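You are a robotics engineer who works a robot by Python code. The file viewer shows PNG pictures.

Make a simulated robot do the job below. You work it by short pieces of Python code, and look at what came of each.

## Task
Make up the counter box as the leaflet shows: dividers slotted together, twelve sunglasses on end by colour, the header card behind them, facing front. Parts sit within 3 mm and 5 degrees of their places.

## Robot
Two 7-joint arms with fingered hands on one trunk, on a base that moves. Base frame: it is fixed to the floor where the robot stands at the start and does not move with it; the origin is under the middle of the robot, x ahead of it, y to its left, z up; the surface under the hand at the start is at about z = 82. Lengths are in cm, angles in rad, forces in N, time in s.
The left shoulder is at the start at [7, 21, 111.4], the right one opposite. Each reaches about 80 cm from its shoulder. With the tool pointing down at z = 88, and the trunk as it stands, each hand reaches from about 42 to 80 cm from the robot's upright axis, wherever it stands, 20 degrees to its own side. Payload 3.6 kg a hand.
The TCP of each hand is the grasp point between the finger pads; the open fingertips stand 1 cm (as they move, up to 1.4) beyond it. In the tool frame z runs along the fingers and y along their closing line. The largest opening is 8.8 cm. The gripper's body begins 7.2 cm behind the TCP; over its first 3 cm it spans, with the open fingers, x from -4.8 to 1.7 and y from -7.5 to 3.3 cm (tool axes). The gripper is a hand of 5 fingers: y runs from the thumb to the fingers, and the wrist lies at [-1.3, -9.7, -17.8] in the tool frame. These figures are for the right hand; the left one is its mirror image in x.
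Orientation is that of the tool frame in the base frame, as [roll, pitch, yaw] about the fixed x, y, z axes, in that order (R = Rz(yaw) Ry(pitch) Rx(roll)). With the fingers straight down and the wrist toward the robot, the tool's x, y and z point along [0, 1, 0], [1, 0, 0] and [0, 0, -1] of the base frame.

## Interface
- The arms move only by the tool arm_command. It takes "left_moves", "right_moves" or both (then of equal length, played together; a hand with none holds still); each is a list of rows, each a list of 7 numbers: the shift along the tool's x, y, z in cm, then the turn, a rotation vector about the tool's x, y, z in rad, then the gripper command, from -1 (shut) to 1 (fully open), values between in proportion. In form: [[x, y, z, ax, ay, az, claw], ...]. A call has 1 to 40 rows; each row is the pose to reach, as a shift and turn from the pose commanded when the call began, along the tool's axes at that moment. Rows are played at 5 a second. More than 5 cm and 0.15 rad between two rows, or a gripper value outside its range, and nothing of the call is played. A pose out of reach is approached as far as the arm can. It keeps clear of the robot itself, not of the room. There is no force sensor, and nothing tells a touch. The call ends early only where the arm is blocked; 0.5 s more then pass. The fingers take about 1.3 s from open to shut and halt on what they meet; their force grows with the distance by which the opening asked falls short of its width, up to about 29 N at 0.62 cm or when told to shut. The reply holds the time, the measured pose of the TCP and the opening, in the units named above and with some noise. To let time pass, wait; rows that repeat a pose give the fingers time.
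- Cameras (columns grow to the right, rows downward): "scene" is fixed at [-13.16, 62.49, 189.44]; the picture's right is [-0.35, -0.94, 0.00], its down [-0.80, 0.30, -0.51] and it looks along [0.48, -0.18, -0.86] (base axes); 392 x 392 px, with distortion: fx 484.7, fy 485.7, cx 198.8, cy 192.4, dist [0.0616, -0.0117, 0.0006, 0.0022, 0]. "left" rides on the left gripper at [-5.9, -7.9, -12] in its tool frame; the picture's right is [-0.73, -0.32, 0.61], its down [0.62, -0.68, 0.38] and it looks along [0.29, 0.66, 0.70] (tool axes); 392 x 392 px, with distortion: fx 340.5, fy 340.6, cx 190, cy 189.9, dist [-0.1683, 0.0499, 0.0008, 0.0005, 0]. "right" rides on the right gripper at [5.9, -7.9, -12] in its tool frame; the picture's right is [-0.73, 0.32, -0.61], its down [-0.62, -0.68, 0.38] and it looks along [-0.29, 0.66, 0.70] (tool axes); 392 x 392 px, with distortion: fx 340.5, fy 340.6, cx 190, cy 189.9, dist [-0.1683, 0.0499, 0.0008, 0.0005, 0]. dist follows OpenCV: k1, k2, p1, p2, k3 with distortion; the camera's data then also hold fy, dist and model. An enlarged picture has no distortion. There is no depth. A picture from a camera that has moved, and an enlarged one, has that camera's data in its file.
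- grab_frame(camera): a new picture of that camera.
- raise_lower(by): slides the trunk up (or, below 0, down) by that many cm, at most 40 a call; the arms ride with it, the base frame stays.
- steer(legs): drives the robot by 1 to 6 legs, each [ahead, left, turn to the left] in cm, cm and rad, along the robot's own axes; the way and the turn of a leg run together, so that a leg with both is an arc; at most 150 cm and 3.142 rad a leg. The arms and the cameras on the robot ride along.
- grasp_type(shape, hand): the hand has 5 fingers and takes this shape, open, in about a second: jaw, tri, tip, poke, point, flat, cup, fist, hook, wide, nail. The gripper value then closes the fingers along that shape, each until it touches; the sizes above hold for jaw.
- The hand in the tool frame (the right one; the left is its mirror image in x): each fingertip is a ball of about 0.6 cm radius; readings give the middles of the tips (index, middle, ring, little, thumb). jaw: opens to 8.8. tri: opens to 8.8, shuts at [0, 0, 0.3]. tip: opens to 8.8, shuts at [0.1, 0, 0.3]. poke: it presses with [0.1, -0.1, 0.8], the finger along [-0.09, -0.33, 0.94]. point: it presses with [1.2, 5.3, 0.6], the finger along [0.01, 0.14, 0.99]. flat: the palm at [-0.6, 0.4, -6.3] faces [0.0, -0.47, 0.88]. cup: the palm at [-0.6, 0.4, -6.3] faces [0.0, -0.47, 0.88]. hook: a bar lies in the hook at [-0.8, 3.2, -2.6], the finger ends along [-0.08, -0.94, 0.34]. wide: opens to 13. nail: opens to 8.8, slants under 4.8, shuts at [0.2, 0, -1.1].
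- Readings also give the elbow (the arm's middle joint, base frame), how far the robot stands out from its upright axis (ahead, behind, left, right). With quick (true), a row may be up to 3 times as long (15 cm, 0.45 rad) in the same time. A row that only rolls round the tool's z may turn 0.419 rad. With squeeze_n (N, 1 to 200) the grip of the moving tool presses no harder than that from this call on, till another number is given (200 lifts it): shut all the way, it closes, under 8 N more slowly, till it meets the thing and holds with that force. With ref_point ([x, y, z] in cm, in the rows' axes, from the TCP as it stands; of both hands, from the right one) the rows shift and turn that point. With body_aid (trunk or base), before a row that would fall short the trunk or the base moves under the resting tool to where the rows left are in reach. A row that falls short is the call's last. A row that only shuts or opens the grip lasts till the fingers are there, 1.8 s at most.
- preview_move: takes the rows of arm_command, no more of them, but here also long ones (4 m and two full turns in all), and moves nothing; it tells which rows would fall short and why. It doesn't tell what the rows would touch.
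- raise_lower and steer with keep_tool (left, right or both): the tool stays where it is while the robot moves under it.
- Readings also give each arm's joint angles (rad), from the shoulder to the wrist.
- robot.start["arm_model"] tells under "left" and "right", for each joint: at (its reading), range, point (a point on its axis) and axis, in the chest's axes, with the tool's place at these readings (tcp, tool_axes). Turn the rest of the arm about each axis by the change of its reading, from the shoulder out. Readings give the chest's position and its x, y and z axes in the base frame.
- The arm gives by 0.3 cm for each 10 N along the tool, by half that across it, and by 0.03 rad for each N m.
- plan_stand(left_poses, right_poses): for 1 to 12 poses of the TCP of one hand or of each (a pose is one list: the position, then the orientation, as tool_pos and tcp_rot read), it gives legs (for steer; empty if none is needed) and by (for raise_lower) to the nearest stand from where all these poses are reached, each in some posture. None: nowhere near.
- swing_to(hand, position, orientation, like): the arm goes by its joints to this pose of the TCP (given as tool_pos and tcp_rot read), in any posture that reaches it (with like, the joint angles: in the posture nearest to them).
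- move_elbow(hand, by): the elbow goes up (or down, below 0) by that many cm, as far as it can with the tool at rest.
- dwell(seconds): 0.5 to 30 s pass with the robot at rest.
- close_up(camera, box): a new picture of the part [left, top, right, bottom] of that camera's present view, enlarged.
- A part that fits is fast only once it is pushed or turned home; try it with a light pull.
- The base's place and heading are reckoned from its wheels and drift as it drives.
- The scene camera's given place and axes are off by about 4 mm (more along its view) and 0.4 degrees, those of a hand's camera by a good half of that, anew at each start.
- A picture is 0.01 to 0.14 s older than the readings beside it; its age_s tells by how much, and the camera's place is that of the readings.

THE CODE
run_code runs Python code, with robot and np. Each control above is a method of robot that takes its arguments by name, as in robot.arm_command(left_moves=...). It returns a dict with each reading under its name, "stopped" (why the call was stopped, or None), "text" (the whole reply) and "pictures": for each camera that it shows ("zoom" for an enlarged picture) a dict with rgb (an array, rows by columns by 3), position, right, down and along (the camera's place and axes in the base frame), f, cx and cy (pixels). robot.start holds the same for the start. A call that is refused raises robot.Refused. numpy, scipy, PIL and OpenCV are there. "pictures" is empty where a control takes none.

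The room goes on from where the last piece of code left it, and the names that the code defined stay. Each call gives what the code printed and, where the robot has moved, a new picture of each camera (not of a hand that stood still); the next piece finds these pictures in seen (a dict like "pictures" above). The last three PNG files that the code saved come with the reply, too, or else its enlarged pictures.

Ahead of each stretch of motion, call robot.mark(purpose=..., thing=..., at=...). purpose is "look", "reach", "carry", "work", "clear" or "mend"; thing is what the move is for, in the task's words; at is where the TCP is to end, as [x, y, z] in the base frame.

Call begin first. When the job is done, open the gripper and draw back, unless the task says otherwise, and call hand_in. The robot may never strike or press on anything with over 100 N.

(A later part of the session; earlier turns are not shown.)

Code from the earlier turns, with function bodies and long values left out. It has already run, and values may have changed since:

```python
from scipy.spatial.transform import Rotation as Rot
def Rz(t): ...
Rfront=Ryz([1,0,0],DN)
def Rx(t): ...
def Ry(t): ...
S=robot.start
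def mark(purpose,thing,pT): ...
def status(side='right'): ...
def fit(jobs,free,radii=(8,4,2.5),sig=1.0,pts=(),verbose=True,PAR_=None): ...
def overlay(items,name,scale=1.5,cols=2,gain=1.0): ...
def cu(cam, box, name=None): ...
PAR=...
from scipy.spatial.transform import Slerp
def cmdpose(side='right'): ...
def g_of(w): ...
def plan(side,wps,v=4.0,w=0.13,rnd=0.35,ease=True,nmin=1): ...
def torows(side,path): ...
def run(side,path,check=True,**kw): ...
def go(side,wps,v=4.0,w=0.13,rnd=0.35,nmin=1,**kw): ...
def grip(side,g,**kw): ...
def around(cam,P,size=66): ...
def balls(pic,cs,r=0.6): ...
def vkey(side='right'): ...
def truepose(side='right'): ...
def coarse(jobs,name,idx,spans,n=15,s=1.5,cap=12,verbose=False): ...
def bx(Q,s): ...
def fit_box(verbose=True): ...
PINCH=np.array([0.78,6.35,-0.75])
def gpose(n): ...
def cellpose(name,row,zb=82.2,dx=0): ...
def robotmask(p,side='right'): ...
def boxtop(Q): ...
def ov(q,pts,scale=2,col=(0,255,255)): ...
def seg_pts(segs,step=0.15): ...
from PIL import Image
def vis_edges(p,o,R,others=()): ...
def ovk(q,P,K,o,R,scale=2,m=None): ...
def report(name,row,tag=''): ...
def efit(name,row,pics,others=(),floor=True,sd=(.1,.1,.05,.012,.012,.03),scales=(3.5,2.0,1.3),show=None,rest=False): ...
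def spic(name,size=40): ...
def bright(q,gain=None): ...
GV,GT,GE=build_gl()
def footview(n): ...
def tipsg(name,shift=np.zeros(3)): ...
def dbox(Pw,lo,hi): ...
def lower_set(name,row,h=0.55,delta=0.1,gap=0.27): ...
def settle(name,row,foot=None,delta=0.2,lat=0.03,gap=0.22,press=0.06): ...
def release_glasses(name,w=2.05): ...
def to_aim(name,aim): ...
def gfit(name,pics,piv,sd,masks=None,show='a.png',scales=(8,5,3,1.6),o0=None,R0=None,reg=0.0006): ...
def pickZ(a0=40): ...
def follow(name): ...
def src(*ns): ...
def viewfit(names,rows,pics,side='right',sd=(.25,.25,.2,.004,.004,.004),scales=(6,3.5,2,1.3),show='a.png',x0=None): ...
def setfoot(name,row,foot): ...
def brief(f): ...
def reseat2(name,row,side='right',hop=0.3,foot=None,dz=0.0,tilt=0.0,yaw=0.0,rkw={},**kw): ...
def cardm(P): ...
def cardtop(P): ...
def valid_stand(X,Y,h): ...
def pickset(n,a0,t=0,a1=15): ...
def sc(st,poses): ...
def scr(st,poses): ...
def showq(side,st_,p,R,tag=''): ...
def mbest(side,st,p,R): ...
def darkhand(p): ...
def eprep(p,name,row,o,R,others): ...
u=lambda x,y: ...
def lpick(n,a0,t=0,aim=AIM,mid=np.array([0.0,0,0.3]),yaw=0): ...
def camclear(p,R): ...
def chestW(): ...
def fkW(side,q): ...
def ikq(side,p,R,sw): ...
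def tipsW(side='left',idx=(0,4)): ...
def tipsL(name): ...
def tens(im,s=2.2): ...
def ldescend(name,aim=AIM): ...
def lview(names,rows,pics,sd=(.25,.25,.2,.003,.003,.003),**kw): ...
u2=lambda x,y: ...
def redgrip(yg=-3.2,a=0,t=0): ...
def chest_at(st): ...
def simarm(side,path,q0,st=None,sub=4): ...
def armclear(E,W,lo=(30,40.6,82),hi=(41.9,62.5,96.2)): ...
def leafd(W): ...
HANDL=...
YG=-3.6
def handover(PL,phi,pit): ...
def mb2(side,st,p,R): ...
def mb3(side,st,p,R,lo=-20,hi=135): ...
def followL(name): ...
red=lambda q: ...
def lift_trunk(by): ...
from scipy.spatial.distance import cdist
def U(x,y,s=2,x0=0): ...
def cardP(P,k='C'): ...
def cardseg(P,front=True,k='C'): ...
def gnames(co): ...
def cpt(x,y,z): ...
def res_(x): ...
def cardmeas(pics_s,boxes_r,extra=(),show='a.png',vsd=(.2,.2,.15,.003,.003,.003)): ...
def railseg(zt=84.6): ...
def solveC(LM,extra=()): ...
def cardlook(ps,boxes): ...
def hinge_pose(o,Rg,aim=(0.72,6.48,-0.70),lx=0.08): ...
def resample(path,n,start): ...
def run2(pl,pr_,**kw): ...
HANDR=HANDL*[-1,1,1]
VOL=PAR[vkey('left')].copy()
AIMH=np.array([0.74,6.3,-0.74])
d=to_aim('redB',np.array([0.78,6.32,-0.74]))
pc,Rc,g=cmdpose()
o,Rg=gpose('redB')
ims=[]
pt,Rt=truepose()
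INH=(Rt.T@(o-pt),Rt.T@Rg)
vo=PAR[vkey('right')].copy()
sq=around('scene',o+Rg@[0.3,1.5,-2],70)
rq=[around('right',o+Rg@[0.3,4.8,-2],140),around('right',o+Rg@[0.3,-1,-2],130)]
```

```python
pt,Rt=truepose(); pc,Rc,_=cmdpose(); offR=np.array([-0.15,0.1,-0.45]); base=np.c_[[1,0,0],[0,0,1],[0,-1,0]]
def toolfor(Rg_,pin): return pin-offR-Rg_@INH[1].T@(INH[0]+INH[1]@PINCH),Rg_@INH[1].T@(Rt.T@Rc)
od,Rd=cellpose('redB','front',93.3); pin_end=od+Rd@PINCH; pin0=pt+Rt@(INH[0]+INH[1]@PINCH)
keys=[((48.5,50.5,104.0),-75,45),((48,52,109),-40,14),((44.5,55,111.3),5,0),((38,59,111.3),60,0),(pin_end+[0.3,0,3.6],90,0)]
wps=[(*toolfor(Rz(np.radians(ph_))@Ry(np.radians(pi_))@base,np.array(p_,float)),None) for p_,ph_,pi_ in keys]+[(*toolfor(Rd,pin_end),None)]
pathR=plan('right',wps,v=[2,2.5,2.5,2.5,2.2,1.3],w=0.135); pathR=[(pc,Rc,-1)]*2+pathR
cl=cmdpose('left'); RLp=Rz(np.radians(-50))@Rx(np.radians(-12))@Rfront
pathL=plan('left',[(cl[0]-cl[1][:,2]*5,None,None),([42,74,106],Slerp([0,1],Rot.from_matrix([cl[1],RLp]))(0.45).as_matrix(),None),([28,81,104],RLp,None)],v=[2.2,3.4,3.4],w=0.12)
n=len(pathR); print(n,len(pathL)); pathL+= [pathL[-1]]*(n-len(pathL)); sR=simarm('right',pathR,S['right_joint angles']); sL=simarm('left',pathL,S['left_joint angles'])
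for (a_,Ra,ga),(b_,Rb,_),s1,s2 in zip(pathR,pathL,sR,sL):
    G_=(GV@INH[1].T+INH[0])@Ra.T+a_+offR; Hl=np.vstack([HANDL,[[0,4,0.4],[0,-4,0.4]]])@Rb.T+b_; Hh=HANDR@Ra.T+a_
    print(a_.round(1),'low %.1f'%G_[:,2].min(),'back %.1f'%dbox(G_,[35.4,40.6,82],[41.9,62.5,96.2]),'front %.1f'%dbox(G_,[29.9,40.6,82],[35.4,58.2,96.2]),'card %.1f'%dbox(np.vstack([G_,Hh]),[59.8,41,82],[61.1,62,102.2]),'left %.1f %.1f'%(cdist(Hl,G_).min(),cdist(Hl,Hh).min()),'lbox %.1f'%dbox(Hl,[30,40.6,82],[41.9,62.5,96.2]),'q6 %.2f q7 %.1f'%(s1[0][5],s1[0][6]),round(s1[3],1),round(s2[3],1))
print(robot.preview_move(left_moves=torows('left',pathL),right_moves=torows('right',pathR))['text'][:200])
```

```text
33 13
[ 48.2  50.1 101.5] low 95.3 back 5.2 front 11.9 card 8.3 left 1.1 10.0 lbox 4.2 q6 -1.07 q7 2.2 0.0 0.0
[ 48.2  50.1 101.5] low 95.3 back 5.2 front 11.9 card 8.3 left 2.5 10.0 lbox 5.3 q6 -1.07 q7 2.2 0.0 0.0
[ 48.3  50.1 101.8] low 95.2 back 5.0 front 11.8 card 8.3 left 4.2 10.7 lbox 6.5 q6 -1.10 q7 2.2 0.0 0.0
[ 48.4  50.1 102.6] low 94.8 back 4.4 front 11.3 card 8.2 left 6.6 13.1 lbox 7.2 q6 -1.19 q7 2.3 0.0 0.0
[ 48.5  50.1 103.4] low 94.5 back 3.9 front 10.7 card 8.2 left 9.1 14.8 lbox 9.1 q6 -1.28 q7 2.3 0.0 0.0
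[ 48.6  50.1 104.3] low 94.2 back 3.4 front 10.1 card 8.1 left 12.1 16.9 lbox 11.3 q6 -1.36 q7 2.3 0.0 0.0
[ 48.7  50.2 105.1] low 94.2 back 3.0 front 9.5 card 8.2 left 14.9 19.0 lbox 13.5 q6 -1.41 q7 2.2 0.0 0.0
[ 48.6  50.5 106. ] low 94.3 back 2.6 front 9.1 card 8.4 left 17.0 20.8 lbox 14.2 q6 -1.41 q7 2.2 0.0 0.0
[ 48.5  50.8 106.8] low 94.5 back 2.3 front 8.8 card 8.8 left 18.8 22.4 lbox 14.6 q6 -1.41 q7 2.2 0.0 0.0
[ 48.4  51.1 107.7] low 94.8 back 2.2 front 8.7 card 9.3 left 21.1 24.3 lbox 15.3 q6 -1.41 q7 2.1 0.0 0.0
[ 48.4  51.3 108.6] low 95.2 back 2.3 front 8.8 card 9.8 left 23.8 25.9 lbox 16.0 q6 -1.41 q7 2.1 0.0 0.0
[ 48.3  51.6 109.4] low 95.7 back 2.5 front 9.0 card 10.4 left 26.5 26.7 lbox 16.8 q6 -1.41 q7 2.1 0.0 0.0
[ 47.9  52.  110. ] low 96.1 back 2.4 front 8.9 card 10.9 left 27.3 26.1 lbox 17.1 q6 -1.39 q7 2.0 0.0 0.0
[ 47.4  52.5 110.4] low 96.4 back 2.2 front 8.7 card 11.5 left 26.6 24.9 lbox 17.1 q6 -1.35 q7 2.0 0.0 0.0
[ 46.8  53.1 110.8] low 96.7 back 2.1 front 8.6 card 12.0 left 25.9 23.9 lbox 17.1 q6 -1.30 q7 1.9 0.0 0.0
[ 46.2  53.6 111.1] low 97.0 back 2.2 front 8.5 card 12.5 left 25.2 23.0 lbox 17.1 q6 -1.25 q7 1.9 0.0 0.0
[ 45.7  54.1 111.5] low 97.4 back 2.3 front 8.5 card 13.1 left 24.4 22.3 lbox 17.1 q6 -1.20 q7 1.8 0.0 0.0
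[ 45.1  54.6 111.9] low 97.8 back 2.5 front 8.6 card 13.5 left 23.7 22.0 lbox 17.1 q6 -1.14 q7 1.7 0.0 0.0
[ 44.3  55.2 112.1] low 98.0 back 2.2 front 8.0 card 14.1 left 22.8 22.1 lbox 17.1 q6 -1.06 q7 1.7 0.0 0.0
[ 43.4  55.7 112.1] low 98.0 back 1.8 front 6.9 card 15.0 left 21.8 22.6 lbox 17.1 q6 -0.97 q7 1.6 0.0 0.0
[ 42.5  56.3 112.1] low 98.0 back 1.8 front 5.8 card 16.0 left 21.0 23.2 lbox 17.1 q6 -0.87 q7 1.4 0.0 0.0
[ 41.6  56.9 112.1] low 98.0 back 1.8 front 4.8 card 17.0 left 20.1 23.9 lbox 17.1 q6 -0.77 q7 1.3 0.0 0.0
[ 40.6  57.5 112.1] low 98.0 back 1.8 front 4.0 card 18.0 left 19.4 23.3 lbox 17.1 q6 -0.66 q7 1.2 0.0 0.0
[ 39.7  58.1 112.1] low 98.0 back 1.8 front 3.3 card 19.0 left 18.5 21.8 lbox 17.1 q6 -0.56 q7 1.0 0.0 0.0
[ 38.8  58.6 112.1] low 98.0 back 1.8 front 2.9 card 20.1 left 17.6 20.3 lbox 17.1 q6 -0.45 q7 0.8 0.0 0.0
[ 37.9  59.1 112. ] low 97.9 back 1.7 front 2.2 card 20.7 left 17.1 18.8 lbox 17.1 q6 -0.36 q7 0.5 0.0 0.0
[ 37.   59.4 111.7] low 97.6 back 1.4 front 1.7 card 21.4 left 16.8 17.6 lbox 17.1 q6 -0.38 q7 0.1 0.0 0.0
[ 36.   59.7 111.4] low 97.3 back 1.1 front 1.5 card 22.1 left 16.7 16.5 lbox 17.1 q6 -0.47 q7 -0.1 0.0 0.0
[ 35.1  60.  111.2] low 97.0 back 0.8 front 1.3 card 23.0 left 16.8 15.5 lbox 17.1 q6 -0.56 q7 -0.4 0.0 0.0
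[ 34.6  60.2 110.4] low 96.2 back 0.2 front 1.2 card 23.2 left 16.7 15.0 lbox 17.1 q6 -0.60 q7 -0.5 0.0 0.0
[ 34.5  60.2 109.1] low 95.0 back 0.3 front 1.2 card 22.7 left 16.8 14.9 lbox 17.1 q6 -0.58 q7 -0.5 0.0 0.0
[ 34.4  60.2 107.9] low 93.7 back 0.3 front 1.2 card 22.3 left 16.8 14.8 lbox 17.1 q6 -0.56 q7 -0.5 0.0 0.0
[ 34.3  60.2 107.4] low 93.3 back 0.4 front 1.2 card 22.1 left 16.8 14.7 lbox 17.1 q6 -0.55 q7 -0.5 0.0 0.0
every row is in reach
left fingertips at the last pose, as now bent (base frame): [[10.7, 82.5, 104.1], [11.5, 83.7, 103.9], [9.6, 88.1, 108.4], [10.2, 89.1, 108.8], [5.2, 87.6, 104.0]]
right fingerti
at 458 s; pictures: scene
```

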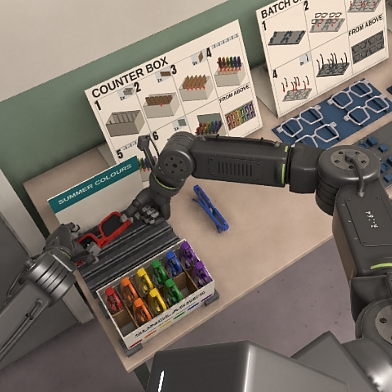

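```python
pin_h=pin_end+[-0.9,0.3,0.1]
keys=[((48.5,50.5,104.0),-72,47),((48,52,109),-38,15),((44.5,55,111.6),5,0),((38,59,111.7),60,0),(pin_h+[0,0,4.6],90,0)]
wps=[(*toolfor(Rz(np.radians(ph_))@Ry(np.radians(pi_))@base,np.array(p_,float)),None) for p_,ph_,pi_ in keys]+[(*toolfor(Rd,pin_h),None)]
pathR=[(pc,Rc,-1)]*2+plan('right',wps,v=[2,2.5,2.5,2.5,2.0,1.3],w=0.135,rnd=0.3); n=len(pathR); pathL=pathL[:13]+[pathL[12]]*(n-13)
print(n,[round(dbox((GV@INH[1].T+INH[0])@Ra.T+a_+offR,[35.4,40.6,82],[41.9,62.5,96.2]),1) for a_,Ra,_ in pathR][-12:])
mark('carry','red sunglasses',pin_end-[0,0,11]); run2(pathL,pathR)
VOFF=np.array([0.05,0,-0.05,0,0,0.]); PAR[vkey()]=VOFF.copy(); follow('redB'); o,Rg=gpose('redB')
sq=around('scene',o+[-2,0,0],60); sq['_rm']=robotmask(sq); rq=cu('right',[20,192,220,392]); ims=[]
for q in (sq,rq): P,T_,K=vis_edges(q,o,Rg); ims.append(ov(bright(q),[P@Rg.T+o,seg_pts(boxtop(PAR),0.15)],2))
Image.fromarray(np.hstack(ims)).save('a.png')
```

```text
34 [np.float64(2.1), np.float64(2.2), np.float64(2.2), np.float64(2.1), np.float64(2.1), np.float64(2.0), np.float64(1.9), np.float64(1.9), np.float64(1.4), np.float64(1.4), np.float64(1.3), np.float64(1.3)]
left t 465.7 [ 27.26  80.84 104.16] err [-0.74 -0.16  0.16] [-0.009, 0.002, 0.007] w 6.15 [1.25, 1.52, -1.68, 2.29, 1.61, -0.64, -0.18]
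right t 465.7 [ 33.23  60.52 106.79] err [-0.21  0.04 -0.73] [-0.003, -0.005, 0.001] w 1.25 [1.72, 0.53, -2.04, 1.92, 1.93, -0.48, -0.44]
at 466 s; pictures: scene, right, left, a.png
```

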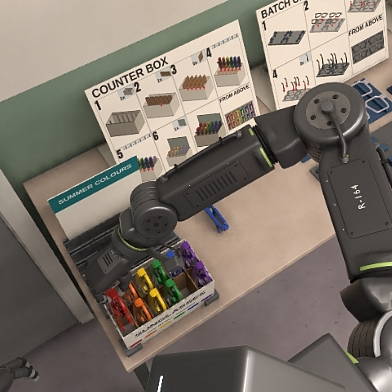

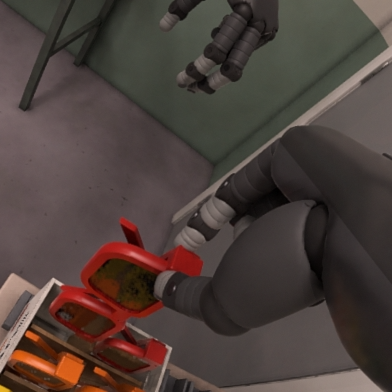

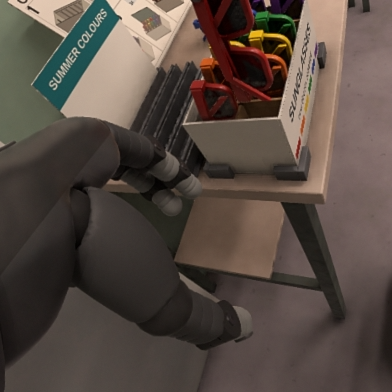

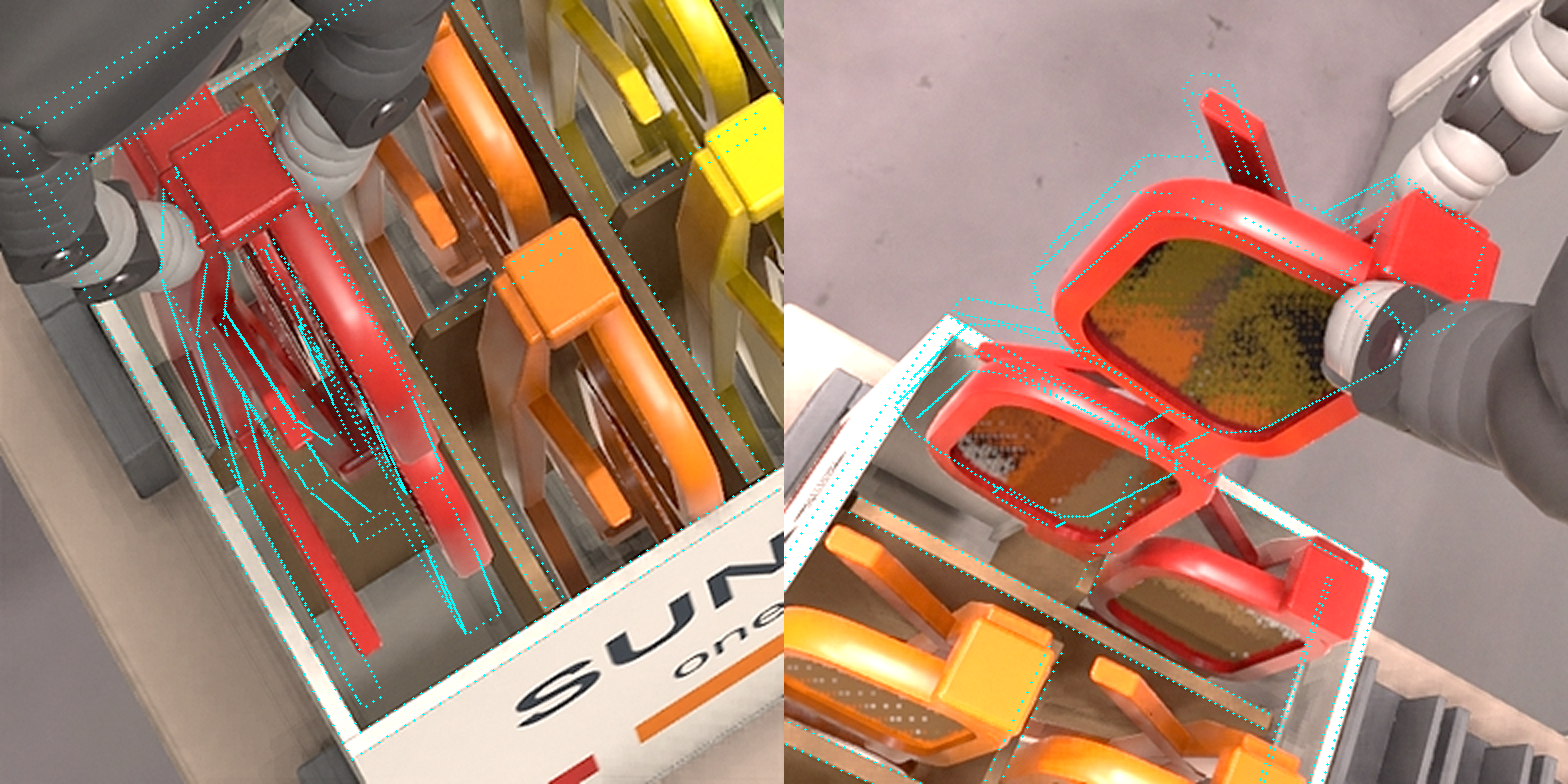

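```python
def boxside(P):
    c=lambda x,y,z:bx(P,[x,y,z]); x0,x1,y0,y1=30.09,41.87,40.57,62.43; t=0.29
    return np.array([[c(x0,y1,92.24),c(x1,y1,92.24)],[c(x0+t,y1-t,92.24),c(x1-t,y1-t,92.24)],[c(x0,y1,92.24),c(x0,y0,92.24)],[c(x0+t,y1-t,92.24),c(x0+t,y0+t,92.24)],[c(x0,y1,92.24),c(x0,y1,83.5)],[c(x1,y1,92.24),c(x1,y1,83.5)]])
def lcalib(x0=None,show=None):
    VL=vkey('left'); PAR[VL]=np.zeros(6) if x0 is None else x0.copy(); qs=[cu('left',[175,60,315,200]),cu('left',[240,0,340,100])]; jb=[(q,boxside,None) for q in qs]
    if x0 is None: coarse(jb,VL,(0,1,2),(.8,.8,.6),n=21,s=3)
    fit(jb,{VL:(PAR[VL].copy(),[.3,.3,.3,.004,.004,.004])},radii=(8,4,2.5),sig=2,verbose=show is not None)
    if show: overlay([(q,boxside(PAR)) for q in qs],show,scale=1.8,gain=1.5)
    return PAR[VL].copy()
VLB=lcalib(show='b.png'); fit_box(False); print(PAR['bp'])
PAR[vkey()]=VOFF.copy(); viewfit(['red1','orange1','orange2'],['back','front','back'],[cu('right',[0,290,102,392]),cu('right',[80,290,182,392])],side='right',sd=(.2,.2,.2,.003,.003,.003),show=None); VOFF=PAR[vkey()].copy()
follow('redB'); o,Rg=gpose('redB'); pin=o+Rg@PINCH; dR=Ry(-0.06); PAR['redB']=np.r_[pin+dR@(o-pin),Rot.from_matrix(dR@Rg).as_rotvec()]
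lq=cu('left',[185,0,295,110]); rq=[around('right',o+Rg@[0.3,4.8,-2],140),around('right',o+Rg@[0.3,-3,-2],110)]
gfit('redB',[sq,lq]+rq,PINCH,[.15,.15,.15,.03,.04,.04],show=None,scales=(10,6,3,1.6)); tipsg('redB'); report('redB','front'); o,Rg=gpose('redB'); ims=[]
for q in [sq,lq]+rq: P,T_,K=vis_edges(q,o,Rg); ims.append(ovk(bright(q),P,K,o,Rg,1.7))
Image.fromarray(np.vstack([np.hstack(ims[:2]),np.hstack(ims[2:])])).save('a.png')
```

```text
vl216 [0.0715, 0.2028, 0.2116, 0.0006, 0.0012, -0.0011] +- [0.087, 0.154, 0.117, 0.003, 0.003, 0.002]
  n/med res [(153, 0.23), (77, 0.68)]
[-0.04  0.07 -0.  ]
  view [-0.2  -0.02  0.05 -0.   -0.01  0.  ] score 0.40 6
  redB [ 34.51  59.42 100.16] normal [ 0.01  1.   -0.02] long [-0.07  0.02  1.  ] score 0.54
  tips [[2.03, 6.57, -1.1], [-0.32, 6.4, -1.04]] normal in tool [0.008, 0.995, 0.095] long in tool [0.127, 0.094, -0.988]
redB     foot [ 0.12 -0.06 10.9 ] top [-0.79  0.19 10.91] centre [-0.35  0.08 10.84] |10.84| turn [-1.1 -3.9 -0.3] tot 4.1 gap 0.65
at 466 s; pictures: b.png, a.png
```

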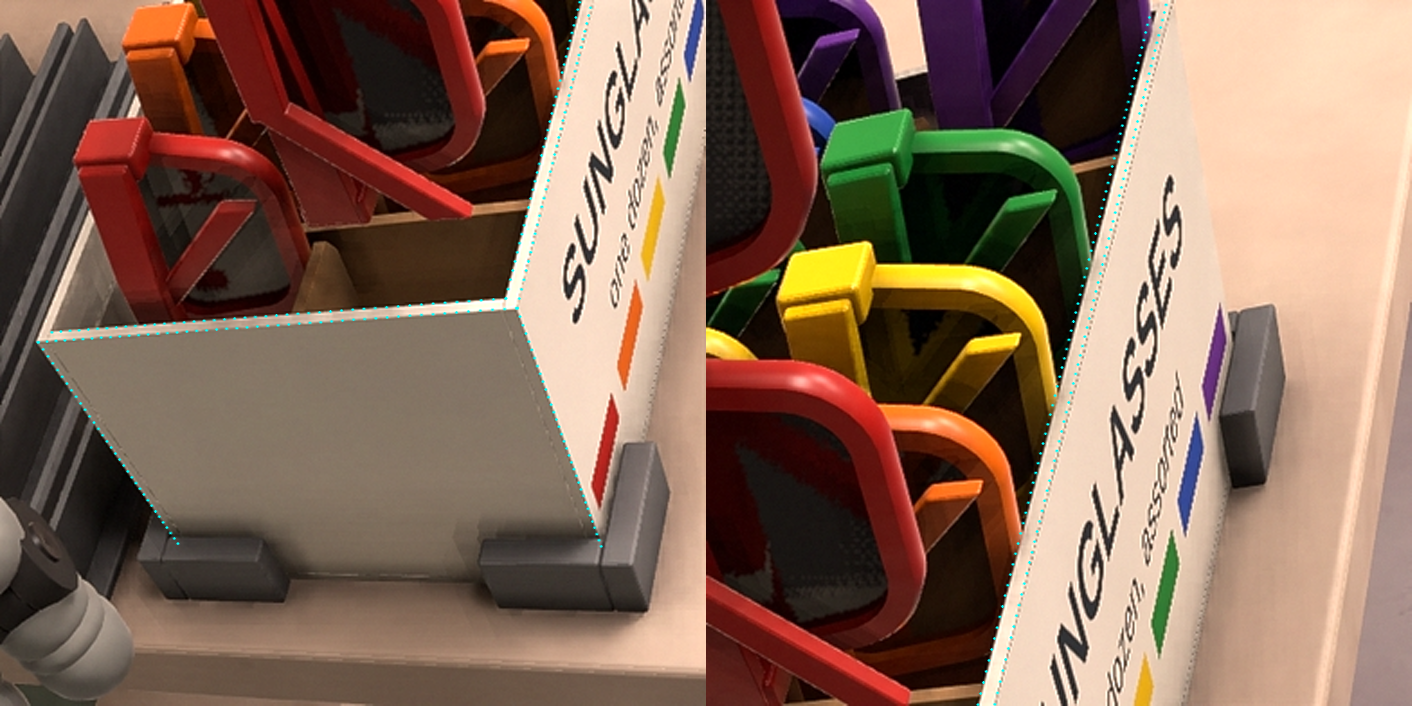

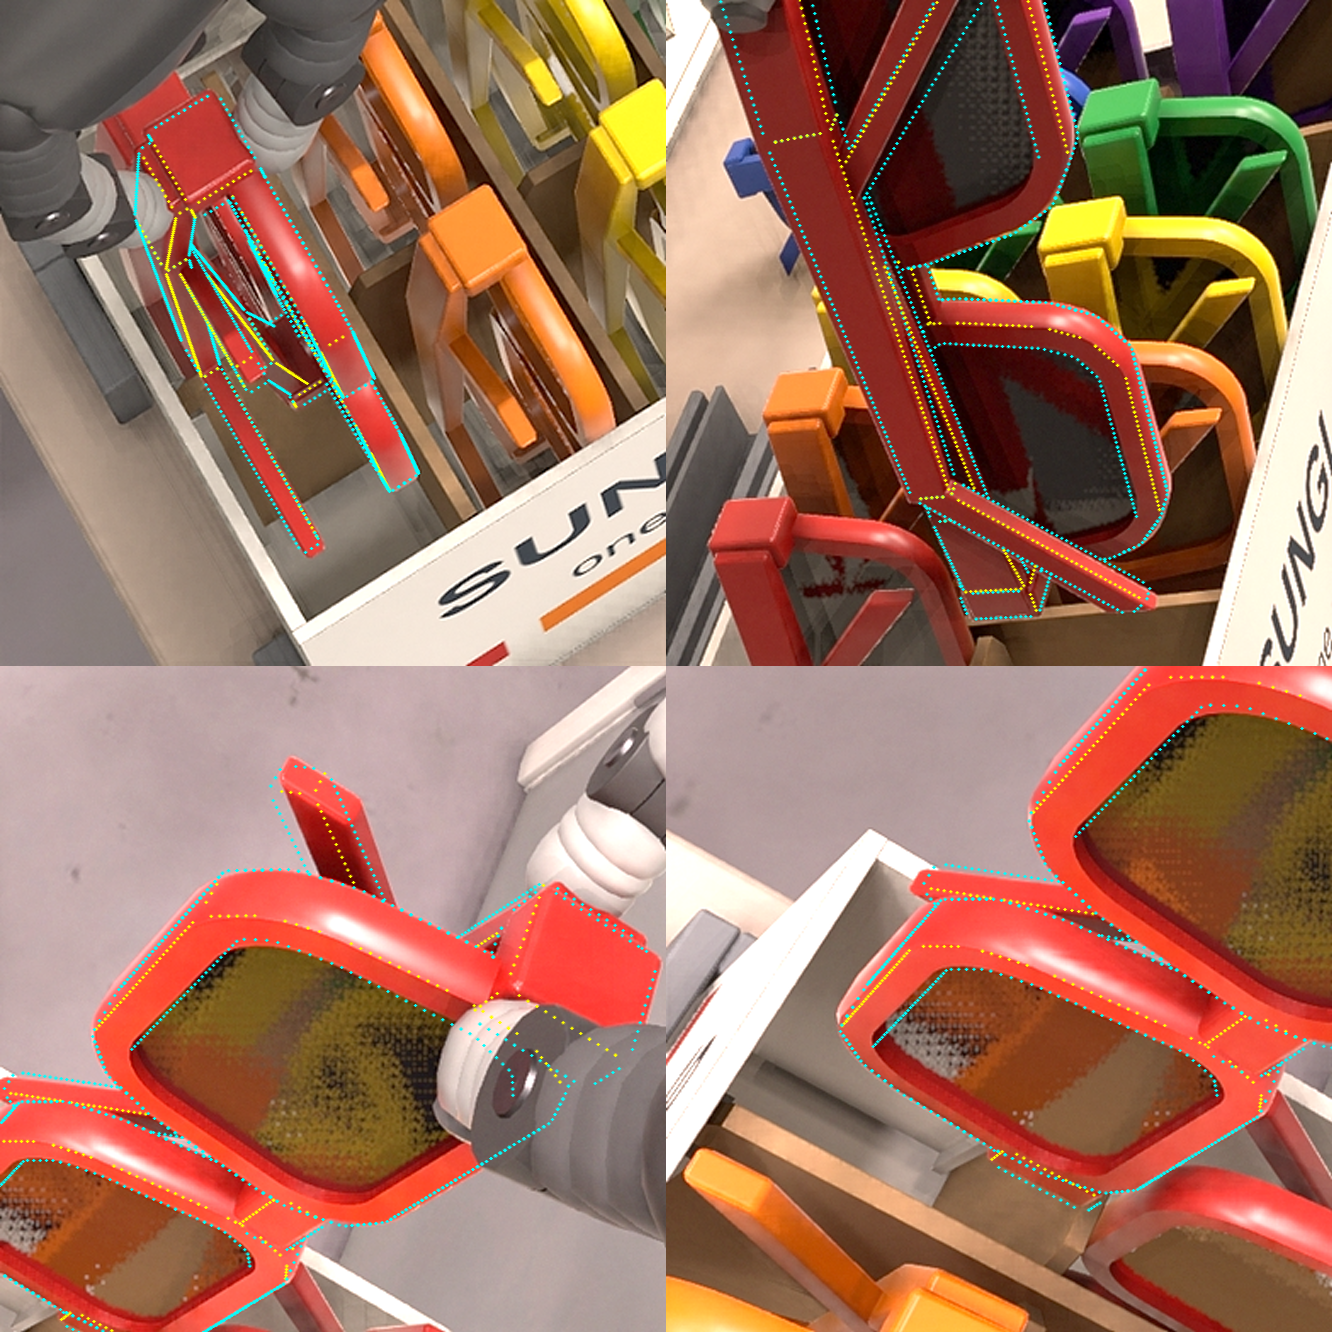

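```python
pt,Rt=truepose(); INH=(Rt.T@(o-pt),Rt.T@Rg); ERR_END=np.array([-0.16,0.05,-0.62])
lower_set('redB','front',delta=0.14,gap=0.27)
def meas3(name,row,others,floor,left=True,show='a.png',fol=True,sd=(.1,.1,.1,.012,.015,.03)):
    global INH,VLB
    PAR[vkey()]=VOFF.copy()
    if fol: follow(name)
    pics=[spic(name,30),spic(name,44)]
    if left:
        VLB=lcalib(VLB); o,R=gpose(name); pics.append(around('left',o+R@[1,4.6,-2],70))
    out,ims=efit(name,row,pics,others=others,floor=floor,sd=sd,scales=(5,3.5,2,1.3)); pt,Rt=truepose(); o,R=gpose(name); INH=(Rt.T@(o-pt),Rt.T@R)
    Image.fromarray(np.hstack(ims)).save(show); Image.fromarray(footview(name)).save('b.png'); return out
out=meas3('redB','front',['orange1'],False); tipsg('redB')
```

```text
t 468.3 rows 10 at [33.77, 60.11, 96.59] err [-0.11, -0.16, -0.48] rot [-0.007, -0.003, -0.001] w 1.25 q [1.42, 0.49, -2.02, 1.71, 1.94, -0.44, -0.67]
redB     foot [-0.12 -0.12  0.57] top [-0.33 -0.09  0.58] centre [-0.22 -0.09  0.56] |0.60| turn [-0.2 -0.9 -0.8] tot 1.3 gap 0.20 score 0.55
  tips [[1.91, 6.69, -1.05], [-0.56, 6.59, -0.98]] normal in tool [-0.005, 0.996, 0.093] long in tool [0.11, 0.093, -0.99]
at 468 s; pictures: scene, right, a.png, b.png
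```

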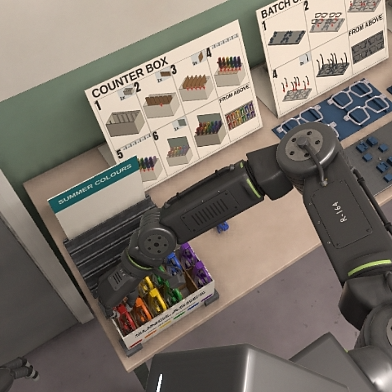

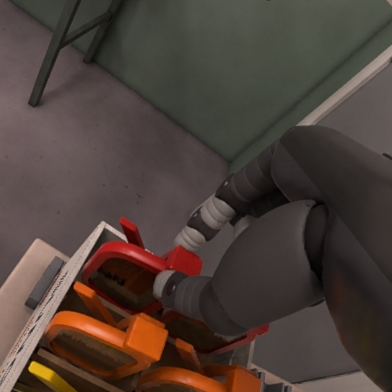

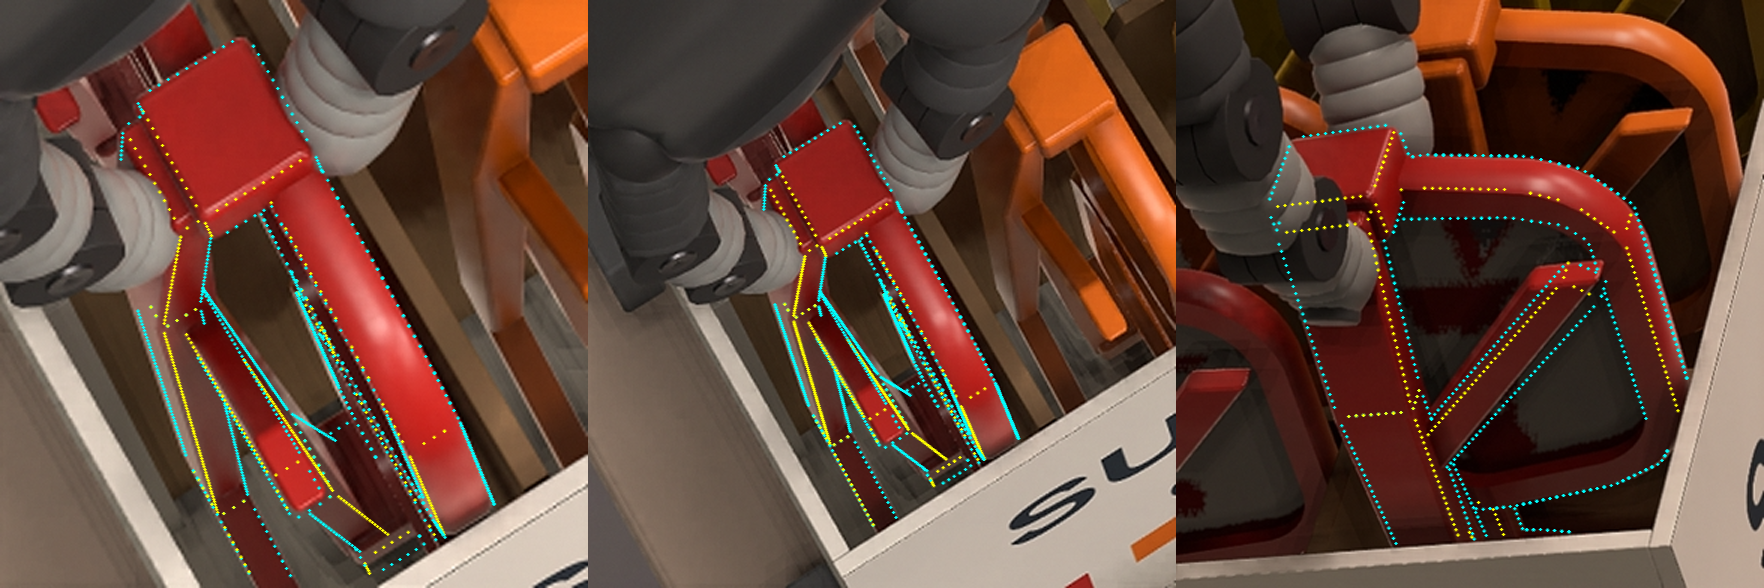

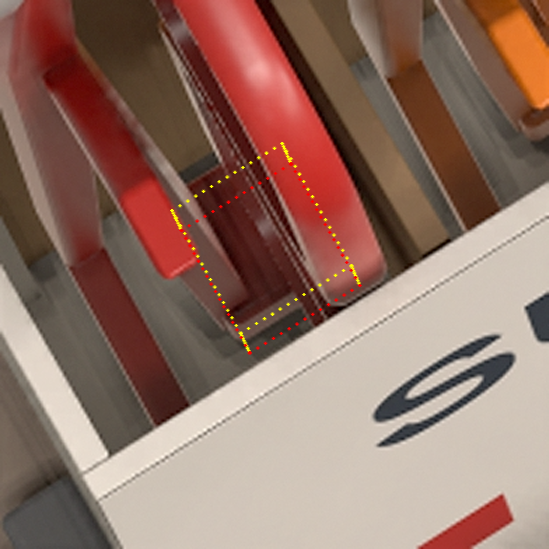

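```python
import inspect
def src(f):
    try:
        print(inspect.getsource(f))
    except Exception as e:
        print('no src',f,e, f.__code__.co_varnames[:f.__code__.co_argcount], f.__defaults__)
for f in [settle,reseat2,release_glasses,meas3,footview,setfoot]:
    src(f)
print(status('right'))
```

```text
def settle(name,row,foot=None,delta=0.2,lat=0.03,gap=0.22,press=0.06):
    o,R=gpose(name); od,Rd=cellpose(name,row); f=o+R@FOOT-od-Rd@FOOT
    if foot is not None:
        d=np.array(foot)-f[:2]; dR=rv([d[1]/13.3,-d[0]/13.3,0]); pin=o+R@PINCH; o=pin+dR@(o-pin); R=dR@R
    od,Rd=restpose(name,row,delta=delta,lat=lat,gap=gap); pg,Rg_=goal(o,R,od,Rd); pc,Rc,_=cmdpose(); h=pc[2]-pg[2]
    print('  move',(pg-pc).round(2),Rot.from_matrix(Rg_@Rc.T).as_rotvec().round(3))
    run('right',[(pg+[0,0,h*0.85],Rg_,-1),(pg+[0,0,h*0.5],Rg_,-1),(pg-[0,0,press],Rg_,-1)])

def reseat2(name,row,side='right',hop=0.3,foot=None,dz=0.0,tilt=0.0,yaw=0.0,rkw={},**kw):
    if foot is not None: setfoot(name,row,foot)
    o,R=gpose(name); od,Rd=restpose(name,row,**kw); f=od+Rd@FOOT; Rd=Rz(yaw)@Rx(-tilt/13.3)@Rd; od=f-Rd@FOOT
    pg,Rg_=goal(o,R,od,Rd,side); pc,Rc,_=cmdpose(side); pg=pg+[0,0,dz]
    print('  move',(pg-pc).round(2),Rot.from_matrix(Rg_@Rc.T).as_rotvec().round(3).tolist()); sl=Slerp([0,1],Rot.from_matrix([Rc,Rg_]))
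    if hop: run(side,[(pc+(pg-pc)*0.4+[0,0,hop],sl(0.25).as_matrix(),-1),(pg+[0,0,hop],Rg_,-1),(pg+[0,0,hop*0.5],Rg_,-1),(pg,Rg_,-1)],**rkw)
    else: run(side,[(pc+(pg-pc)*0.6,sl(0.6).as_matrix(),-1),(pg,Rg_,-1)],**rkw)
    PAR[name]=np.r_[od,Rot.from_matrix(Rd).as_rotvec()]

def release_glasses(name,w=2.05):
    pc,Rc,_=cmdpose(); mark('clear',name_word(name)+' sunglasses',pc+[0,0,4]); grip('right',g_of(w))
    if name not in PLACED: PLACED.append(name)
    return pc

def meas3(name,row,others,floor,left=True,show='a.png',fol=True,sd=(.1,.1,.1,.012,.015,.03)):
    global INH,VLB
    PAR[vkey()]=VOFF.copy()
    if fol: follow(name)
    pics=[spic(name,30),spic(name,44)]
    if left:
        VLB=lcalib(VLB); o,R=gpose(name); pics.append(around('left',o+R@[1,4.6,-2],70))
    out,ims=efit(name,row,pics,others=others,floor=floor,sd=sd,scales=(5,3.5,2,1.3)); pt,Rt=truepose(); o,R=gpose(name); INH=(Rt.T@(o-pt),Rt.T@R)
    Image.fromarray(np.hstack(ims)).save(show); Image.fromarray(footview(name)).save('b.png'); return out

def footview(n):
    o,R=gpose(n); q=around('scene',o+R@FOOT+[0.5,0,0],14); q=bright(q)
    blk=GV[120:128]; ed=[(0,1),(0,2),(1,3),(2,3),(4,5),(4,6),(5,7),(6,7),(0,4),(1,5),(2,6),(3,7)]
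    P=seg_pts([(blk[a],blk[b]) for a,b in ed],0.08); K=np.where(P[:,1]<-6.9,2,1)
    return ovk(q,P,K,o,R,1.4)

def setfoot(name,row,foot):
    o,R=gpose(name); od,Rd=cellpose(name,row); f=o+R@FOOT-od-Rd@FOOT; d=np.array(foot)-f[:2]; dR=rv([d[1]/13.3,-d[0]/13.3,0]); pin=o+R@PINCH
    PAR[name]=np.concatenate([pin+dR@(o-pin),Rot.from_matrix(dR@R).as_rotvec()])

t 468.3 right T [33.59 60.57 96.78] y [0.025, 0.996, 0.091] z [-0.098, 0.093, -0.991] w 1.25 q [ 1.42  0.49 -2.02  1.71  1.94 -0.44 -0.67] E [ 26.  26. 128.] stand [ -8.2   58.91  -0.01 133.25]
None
at 468 s; pictures: none, as the robot has not moved
```

```python
out=meas3('redB','front',['orange1'],False)
print(out)
```

```text
redB     foot [-0.19 -0.13  0.57] top [-0.28 -0.09  0.57] centre [-0.23 -0.1   0.56] |0.62| turn [-0.2 -0.4 -0.6] tot 0.7 gap 0.21 score 0.55
(array([-0.19, -0.13,  0.57]), array([-0.28, -0.09,  0.57]), array([-0.  , -0.01, -0.01]))
at 468 s; pictures: a.png, b.png
```

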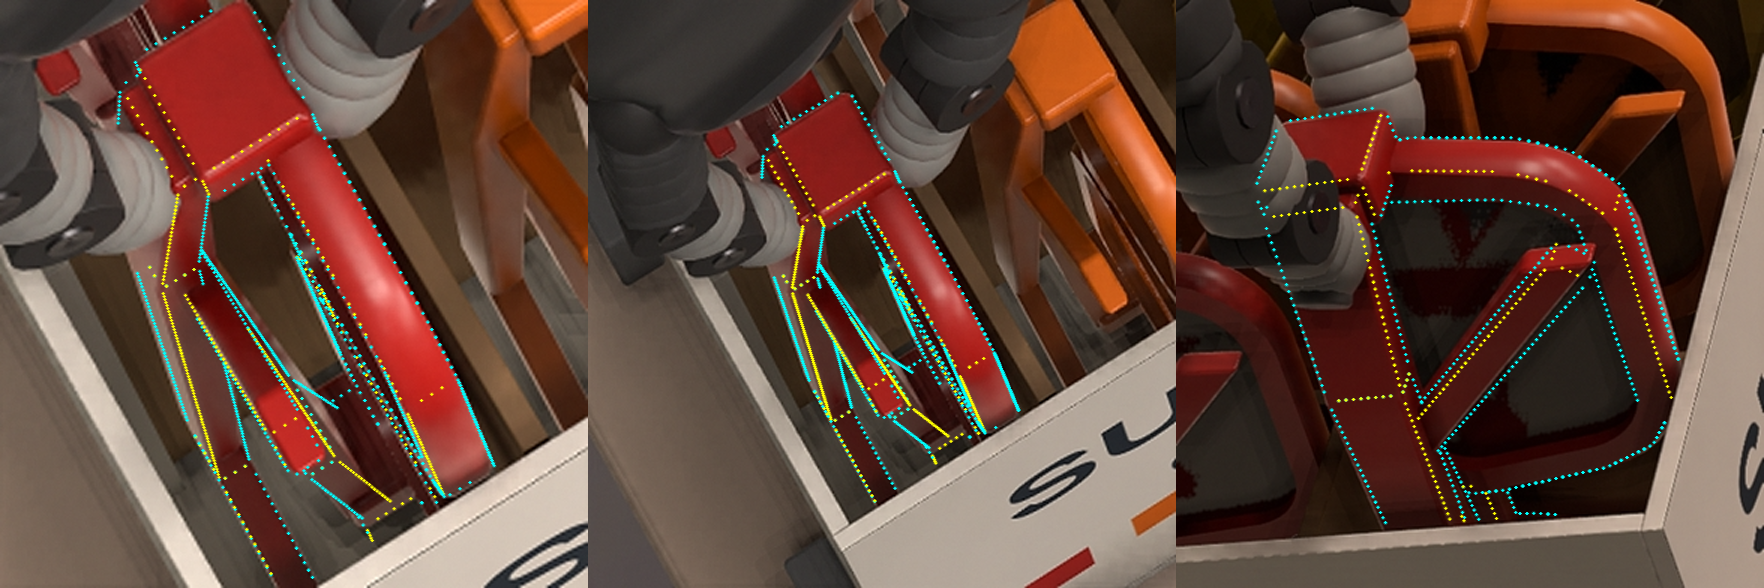

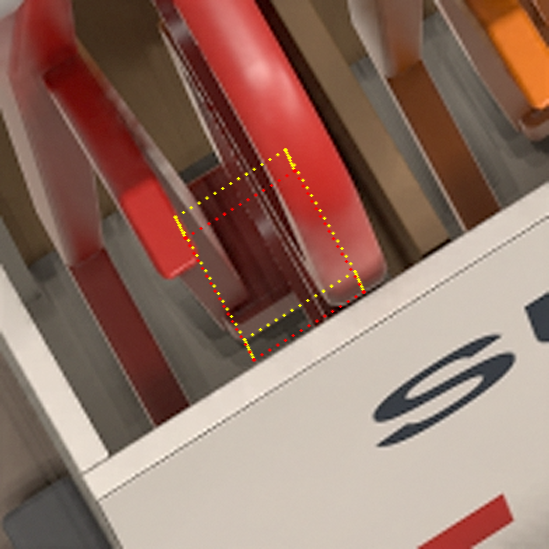

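```python
settle('redB','front',foot=(-0.05,-0.08),delta=0.18,lat=0.0,gap=0.16)
status('right')
out=meas3('redB','front',['orange1'],True)
```

```text
move [-0.21  0.09 -0.56] [-0.   -0.03  0.01]
t 469.2 rows 3 at [33.54, 60.35, 95.83] err [-0.13, -0.01, -0.62] rot [-0.004, -0.004, -0.002] w 1.25 q [1.42, 0.48, -2.04, 1.72, 1.88, -0.4, -0.65]
t 469.2 right T [33.36 60.81 96.02] y [0.012, 0.996, 0.093] z [-0.067, 0.094, -0.993] w 1.25 q [ 1.42  0.48 -2.04  1.72  1.89 -0.4  -0.65] E [ 27.  26. 127.] stand [ -8.19  58.91  -0.01 133.25]
redB     foot [ 0.37 -0.03  0.  ] top [-0.54  0.06  0.02] centre [-0.11  0.   -0.05] |0.13| turn [-0.4 -3.9  0.8] tot 4.0 gap 0.17 score 0.51
at 469 s; pictures: scene, right, a.png, b.png
```

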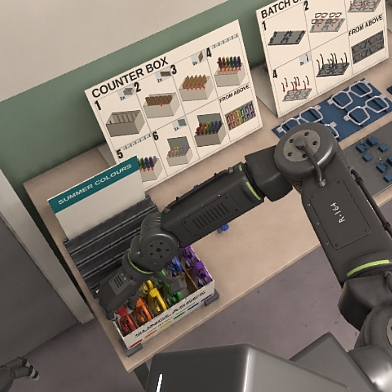

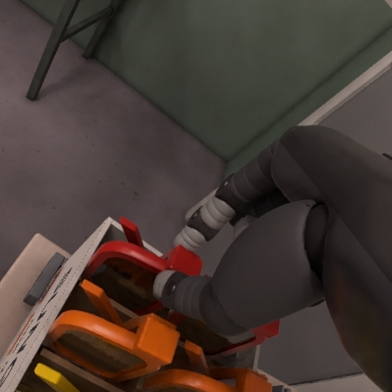

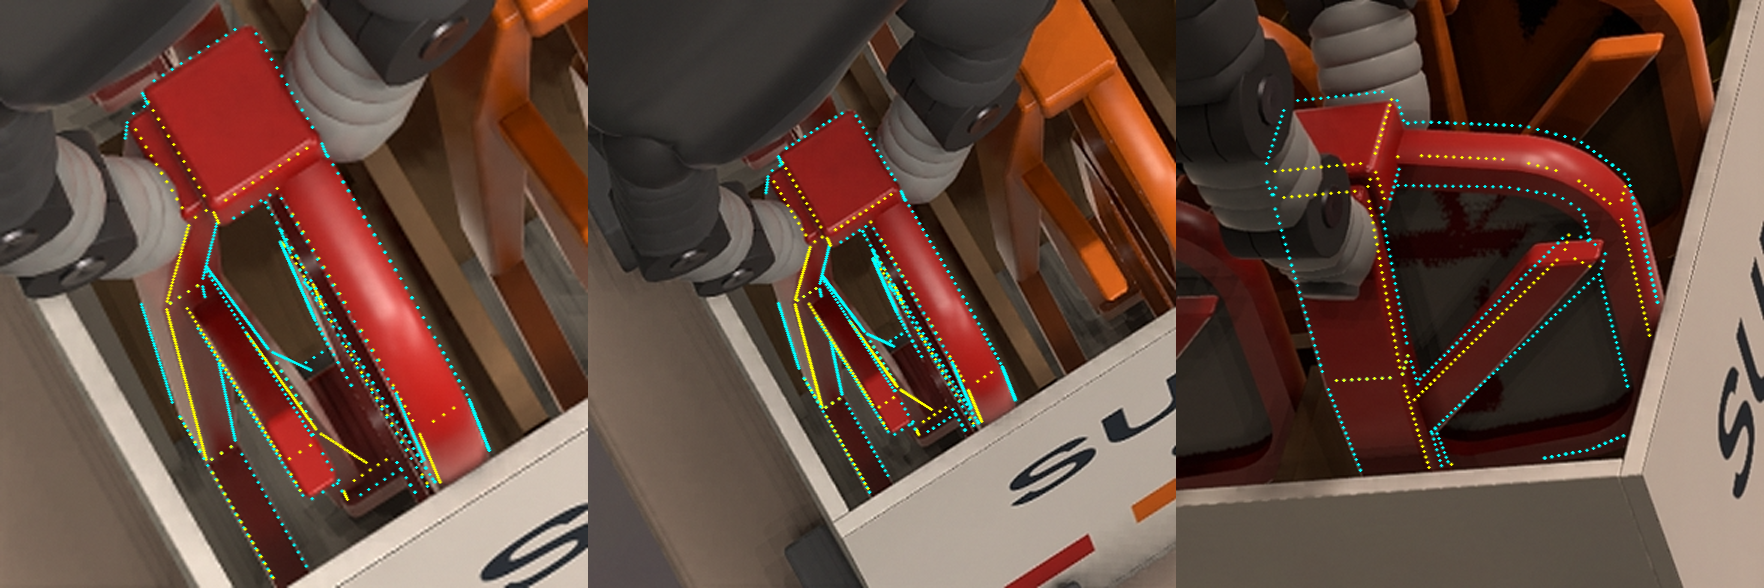

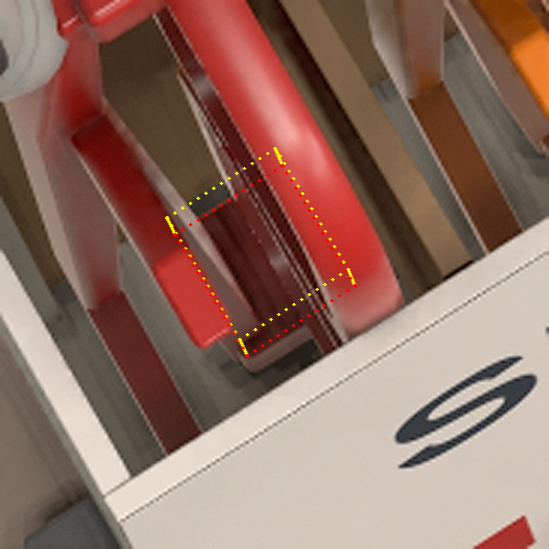

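```python
setfoot('redB','front',(0.22,-0.03))
Image.fromarray(footview('redB')).save('c.png')
out=meas3('redB','front',['orange1'],True,fol=False,sd=(.06,.06,.05,.006,.006,.02))
print(VLB if np.size(VLB)<10 else '')
```

```text
redB     foot [ 0.34 -0.02  0.  ] top [-0.55  0.05  0.02] centre [-0.13  0.01 -0.05] |0.14| turn [-0.3 -3.8  0.7] tot 3.9 gap 0.15 score 0.51
[ 0.01  0.01  0.01 -0.   -0.    0.  ]
at 469 s; pictures: c.png, a.png, b.png
```

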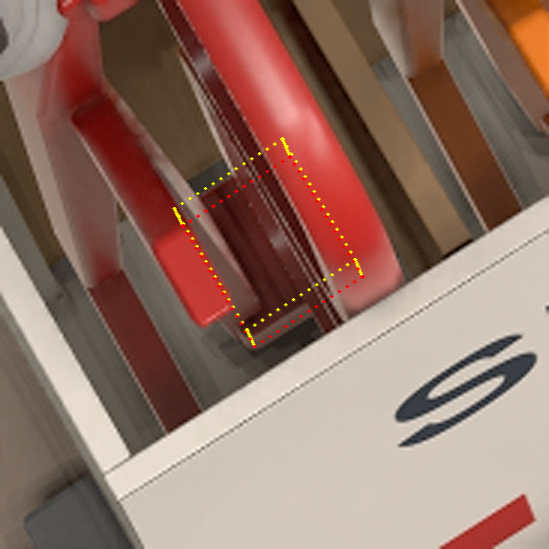

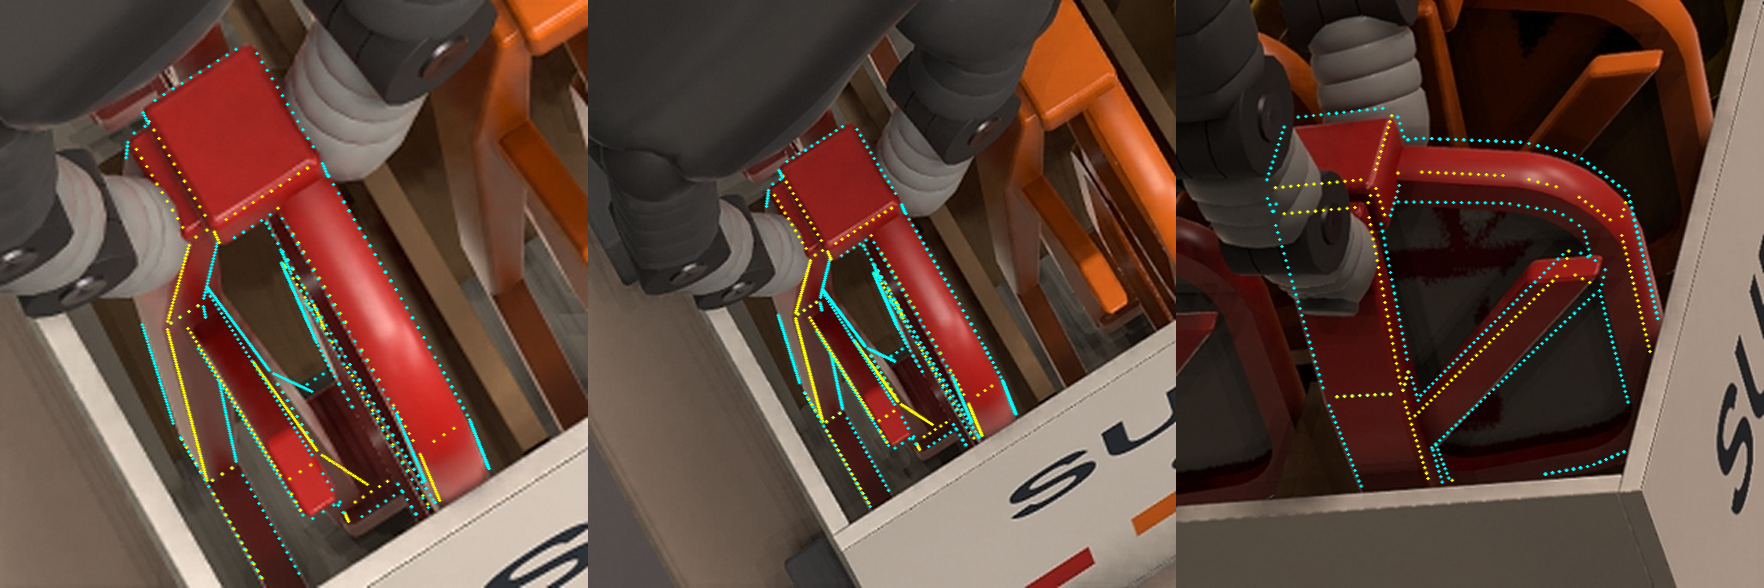

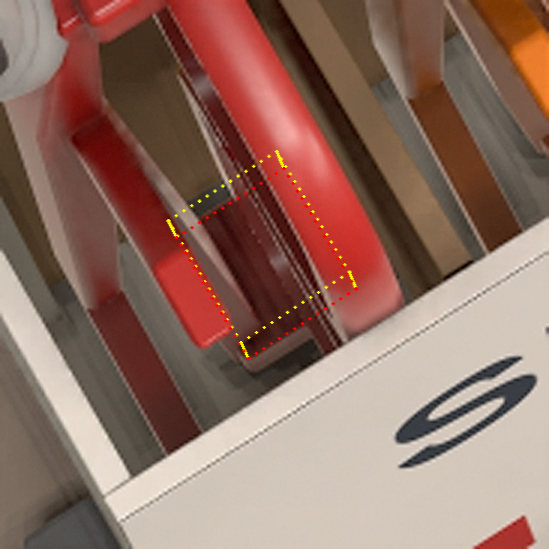

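```python
setfoot('redB','front',(0.22,-0.03))
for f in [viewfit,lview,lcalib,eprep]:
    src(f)
IM=[]
for n,row,oth in [('red1','back',[]),('orange1','front',['redB']),('redB','front',[])]:
    o,R=gpose(n); q=around('left',o+R@[1,4.6,-2],70)
    D=eprep(q,n,row,o,R,oth); IM.append(ovk(q,D[0],D[3],o,R,1.5))
Image.fromarray(np.hstack(IM)).save('a.png')
```

```text
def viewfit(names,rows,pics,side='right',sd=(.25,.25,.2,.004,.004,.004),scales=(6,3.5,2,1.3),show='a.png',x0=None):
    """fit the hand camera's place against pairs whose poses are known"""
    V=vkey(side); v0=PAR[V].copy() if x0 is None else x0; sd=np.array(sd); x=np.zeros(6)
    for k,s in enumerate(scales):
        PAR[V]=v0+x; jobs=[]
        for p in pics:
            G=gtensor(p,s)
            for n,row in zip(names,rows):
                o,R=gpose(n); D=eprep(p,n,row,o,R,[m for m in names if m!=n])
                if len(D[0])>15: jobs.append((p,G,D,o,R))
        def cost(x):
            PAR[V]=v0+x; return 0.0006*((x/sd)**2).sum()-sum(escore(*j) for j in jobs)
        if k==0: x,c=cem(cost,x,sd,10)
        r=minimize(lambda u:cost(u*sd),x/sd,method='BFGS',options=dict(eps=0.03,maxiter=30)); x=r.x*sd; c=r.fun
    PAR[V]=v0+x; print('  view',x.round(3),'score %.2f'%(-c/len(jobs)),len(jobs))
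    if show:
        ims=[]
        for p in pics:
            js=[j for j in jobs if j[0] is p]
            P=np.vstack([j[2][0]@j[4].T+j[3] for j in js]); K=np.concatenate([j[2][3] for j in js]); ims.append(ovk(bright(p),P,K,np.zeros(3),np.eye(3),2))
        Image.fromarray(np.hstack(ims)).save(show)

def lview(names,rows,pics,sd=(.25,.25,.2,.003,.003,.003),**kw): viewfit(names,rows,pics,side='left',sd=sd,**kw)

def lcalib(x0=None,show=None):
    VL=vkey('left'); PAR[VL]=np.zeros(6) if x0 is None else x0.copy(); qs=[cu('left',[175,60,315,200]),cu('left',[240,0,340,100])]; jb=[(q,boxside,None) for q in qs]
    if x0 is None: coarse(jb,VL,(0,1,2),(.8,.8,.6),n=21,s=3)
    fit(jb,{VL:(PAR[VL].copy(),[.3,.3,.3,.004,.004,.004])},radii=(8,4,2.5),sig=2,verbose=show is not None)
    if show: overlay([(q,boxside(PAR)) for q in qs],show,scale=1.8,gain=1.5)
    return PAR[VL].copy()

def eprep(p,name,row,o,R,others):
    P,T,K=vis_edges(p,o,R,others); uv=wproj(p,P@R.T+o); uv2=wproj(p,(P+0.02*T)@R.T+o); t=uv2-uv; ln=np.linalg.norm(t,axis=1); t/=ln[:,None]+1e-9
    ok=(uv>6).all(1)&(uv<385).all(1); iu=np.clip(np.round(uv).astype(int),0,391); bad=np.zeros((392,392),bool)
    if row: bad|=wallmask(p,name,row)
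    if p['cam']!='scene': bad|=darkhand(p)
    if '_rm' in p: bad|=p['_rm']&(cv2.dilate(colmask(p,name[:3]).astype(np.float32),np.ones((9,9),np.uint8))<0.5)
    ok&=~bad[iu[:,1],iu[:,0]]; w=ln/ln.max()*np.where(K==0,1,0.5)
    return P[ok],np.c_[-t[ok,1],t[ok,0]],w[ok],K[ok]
at 469 s; pictures: a.png
```

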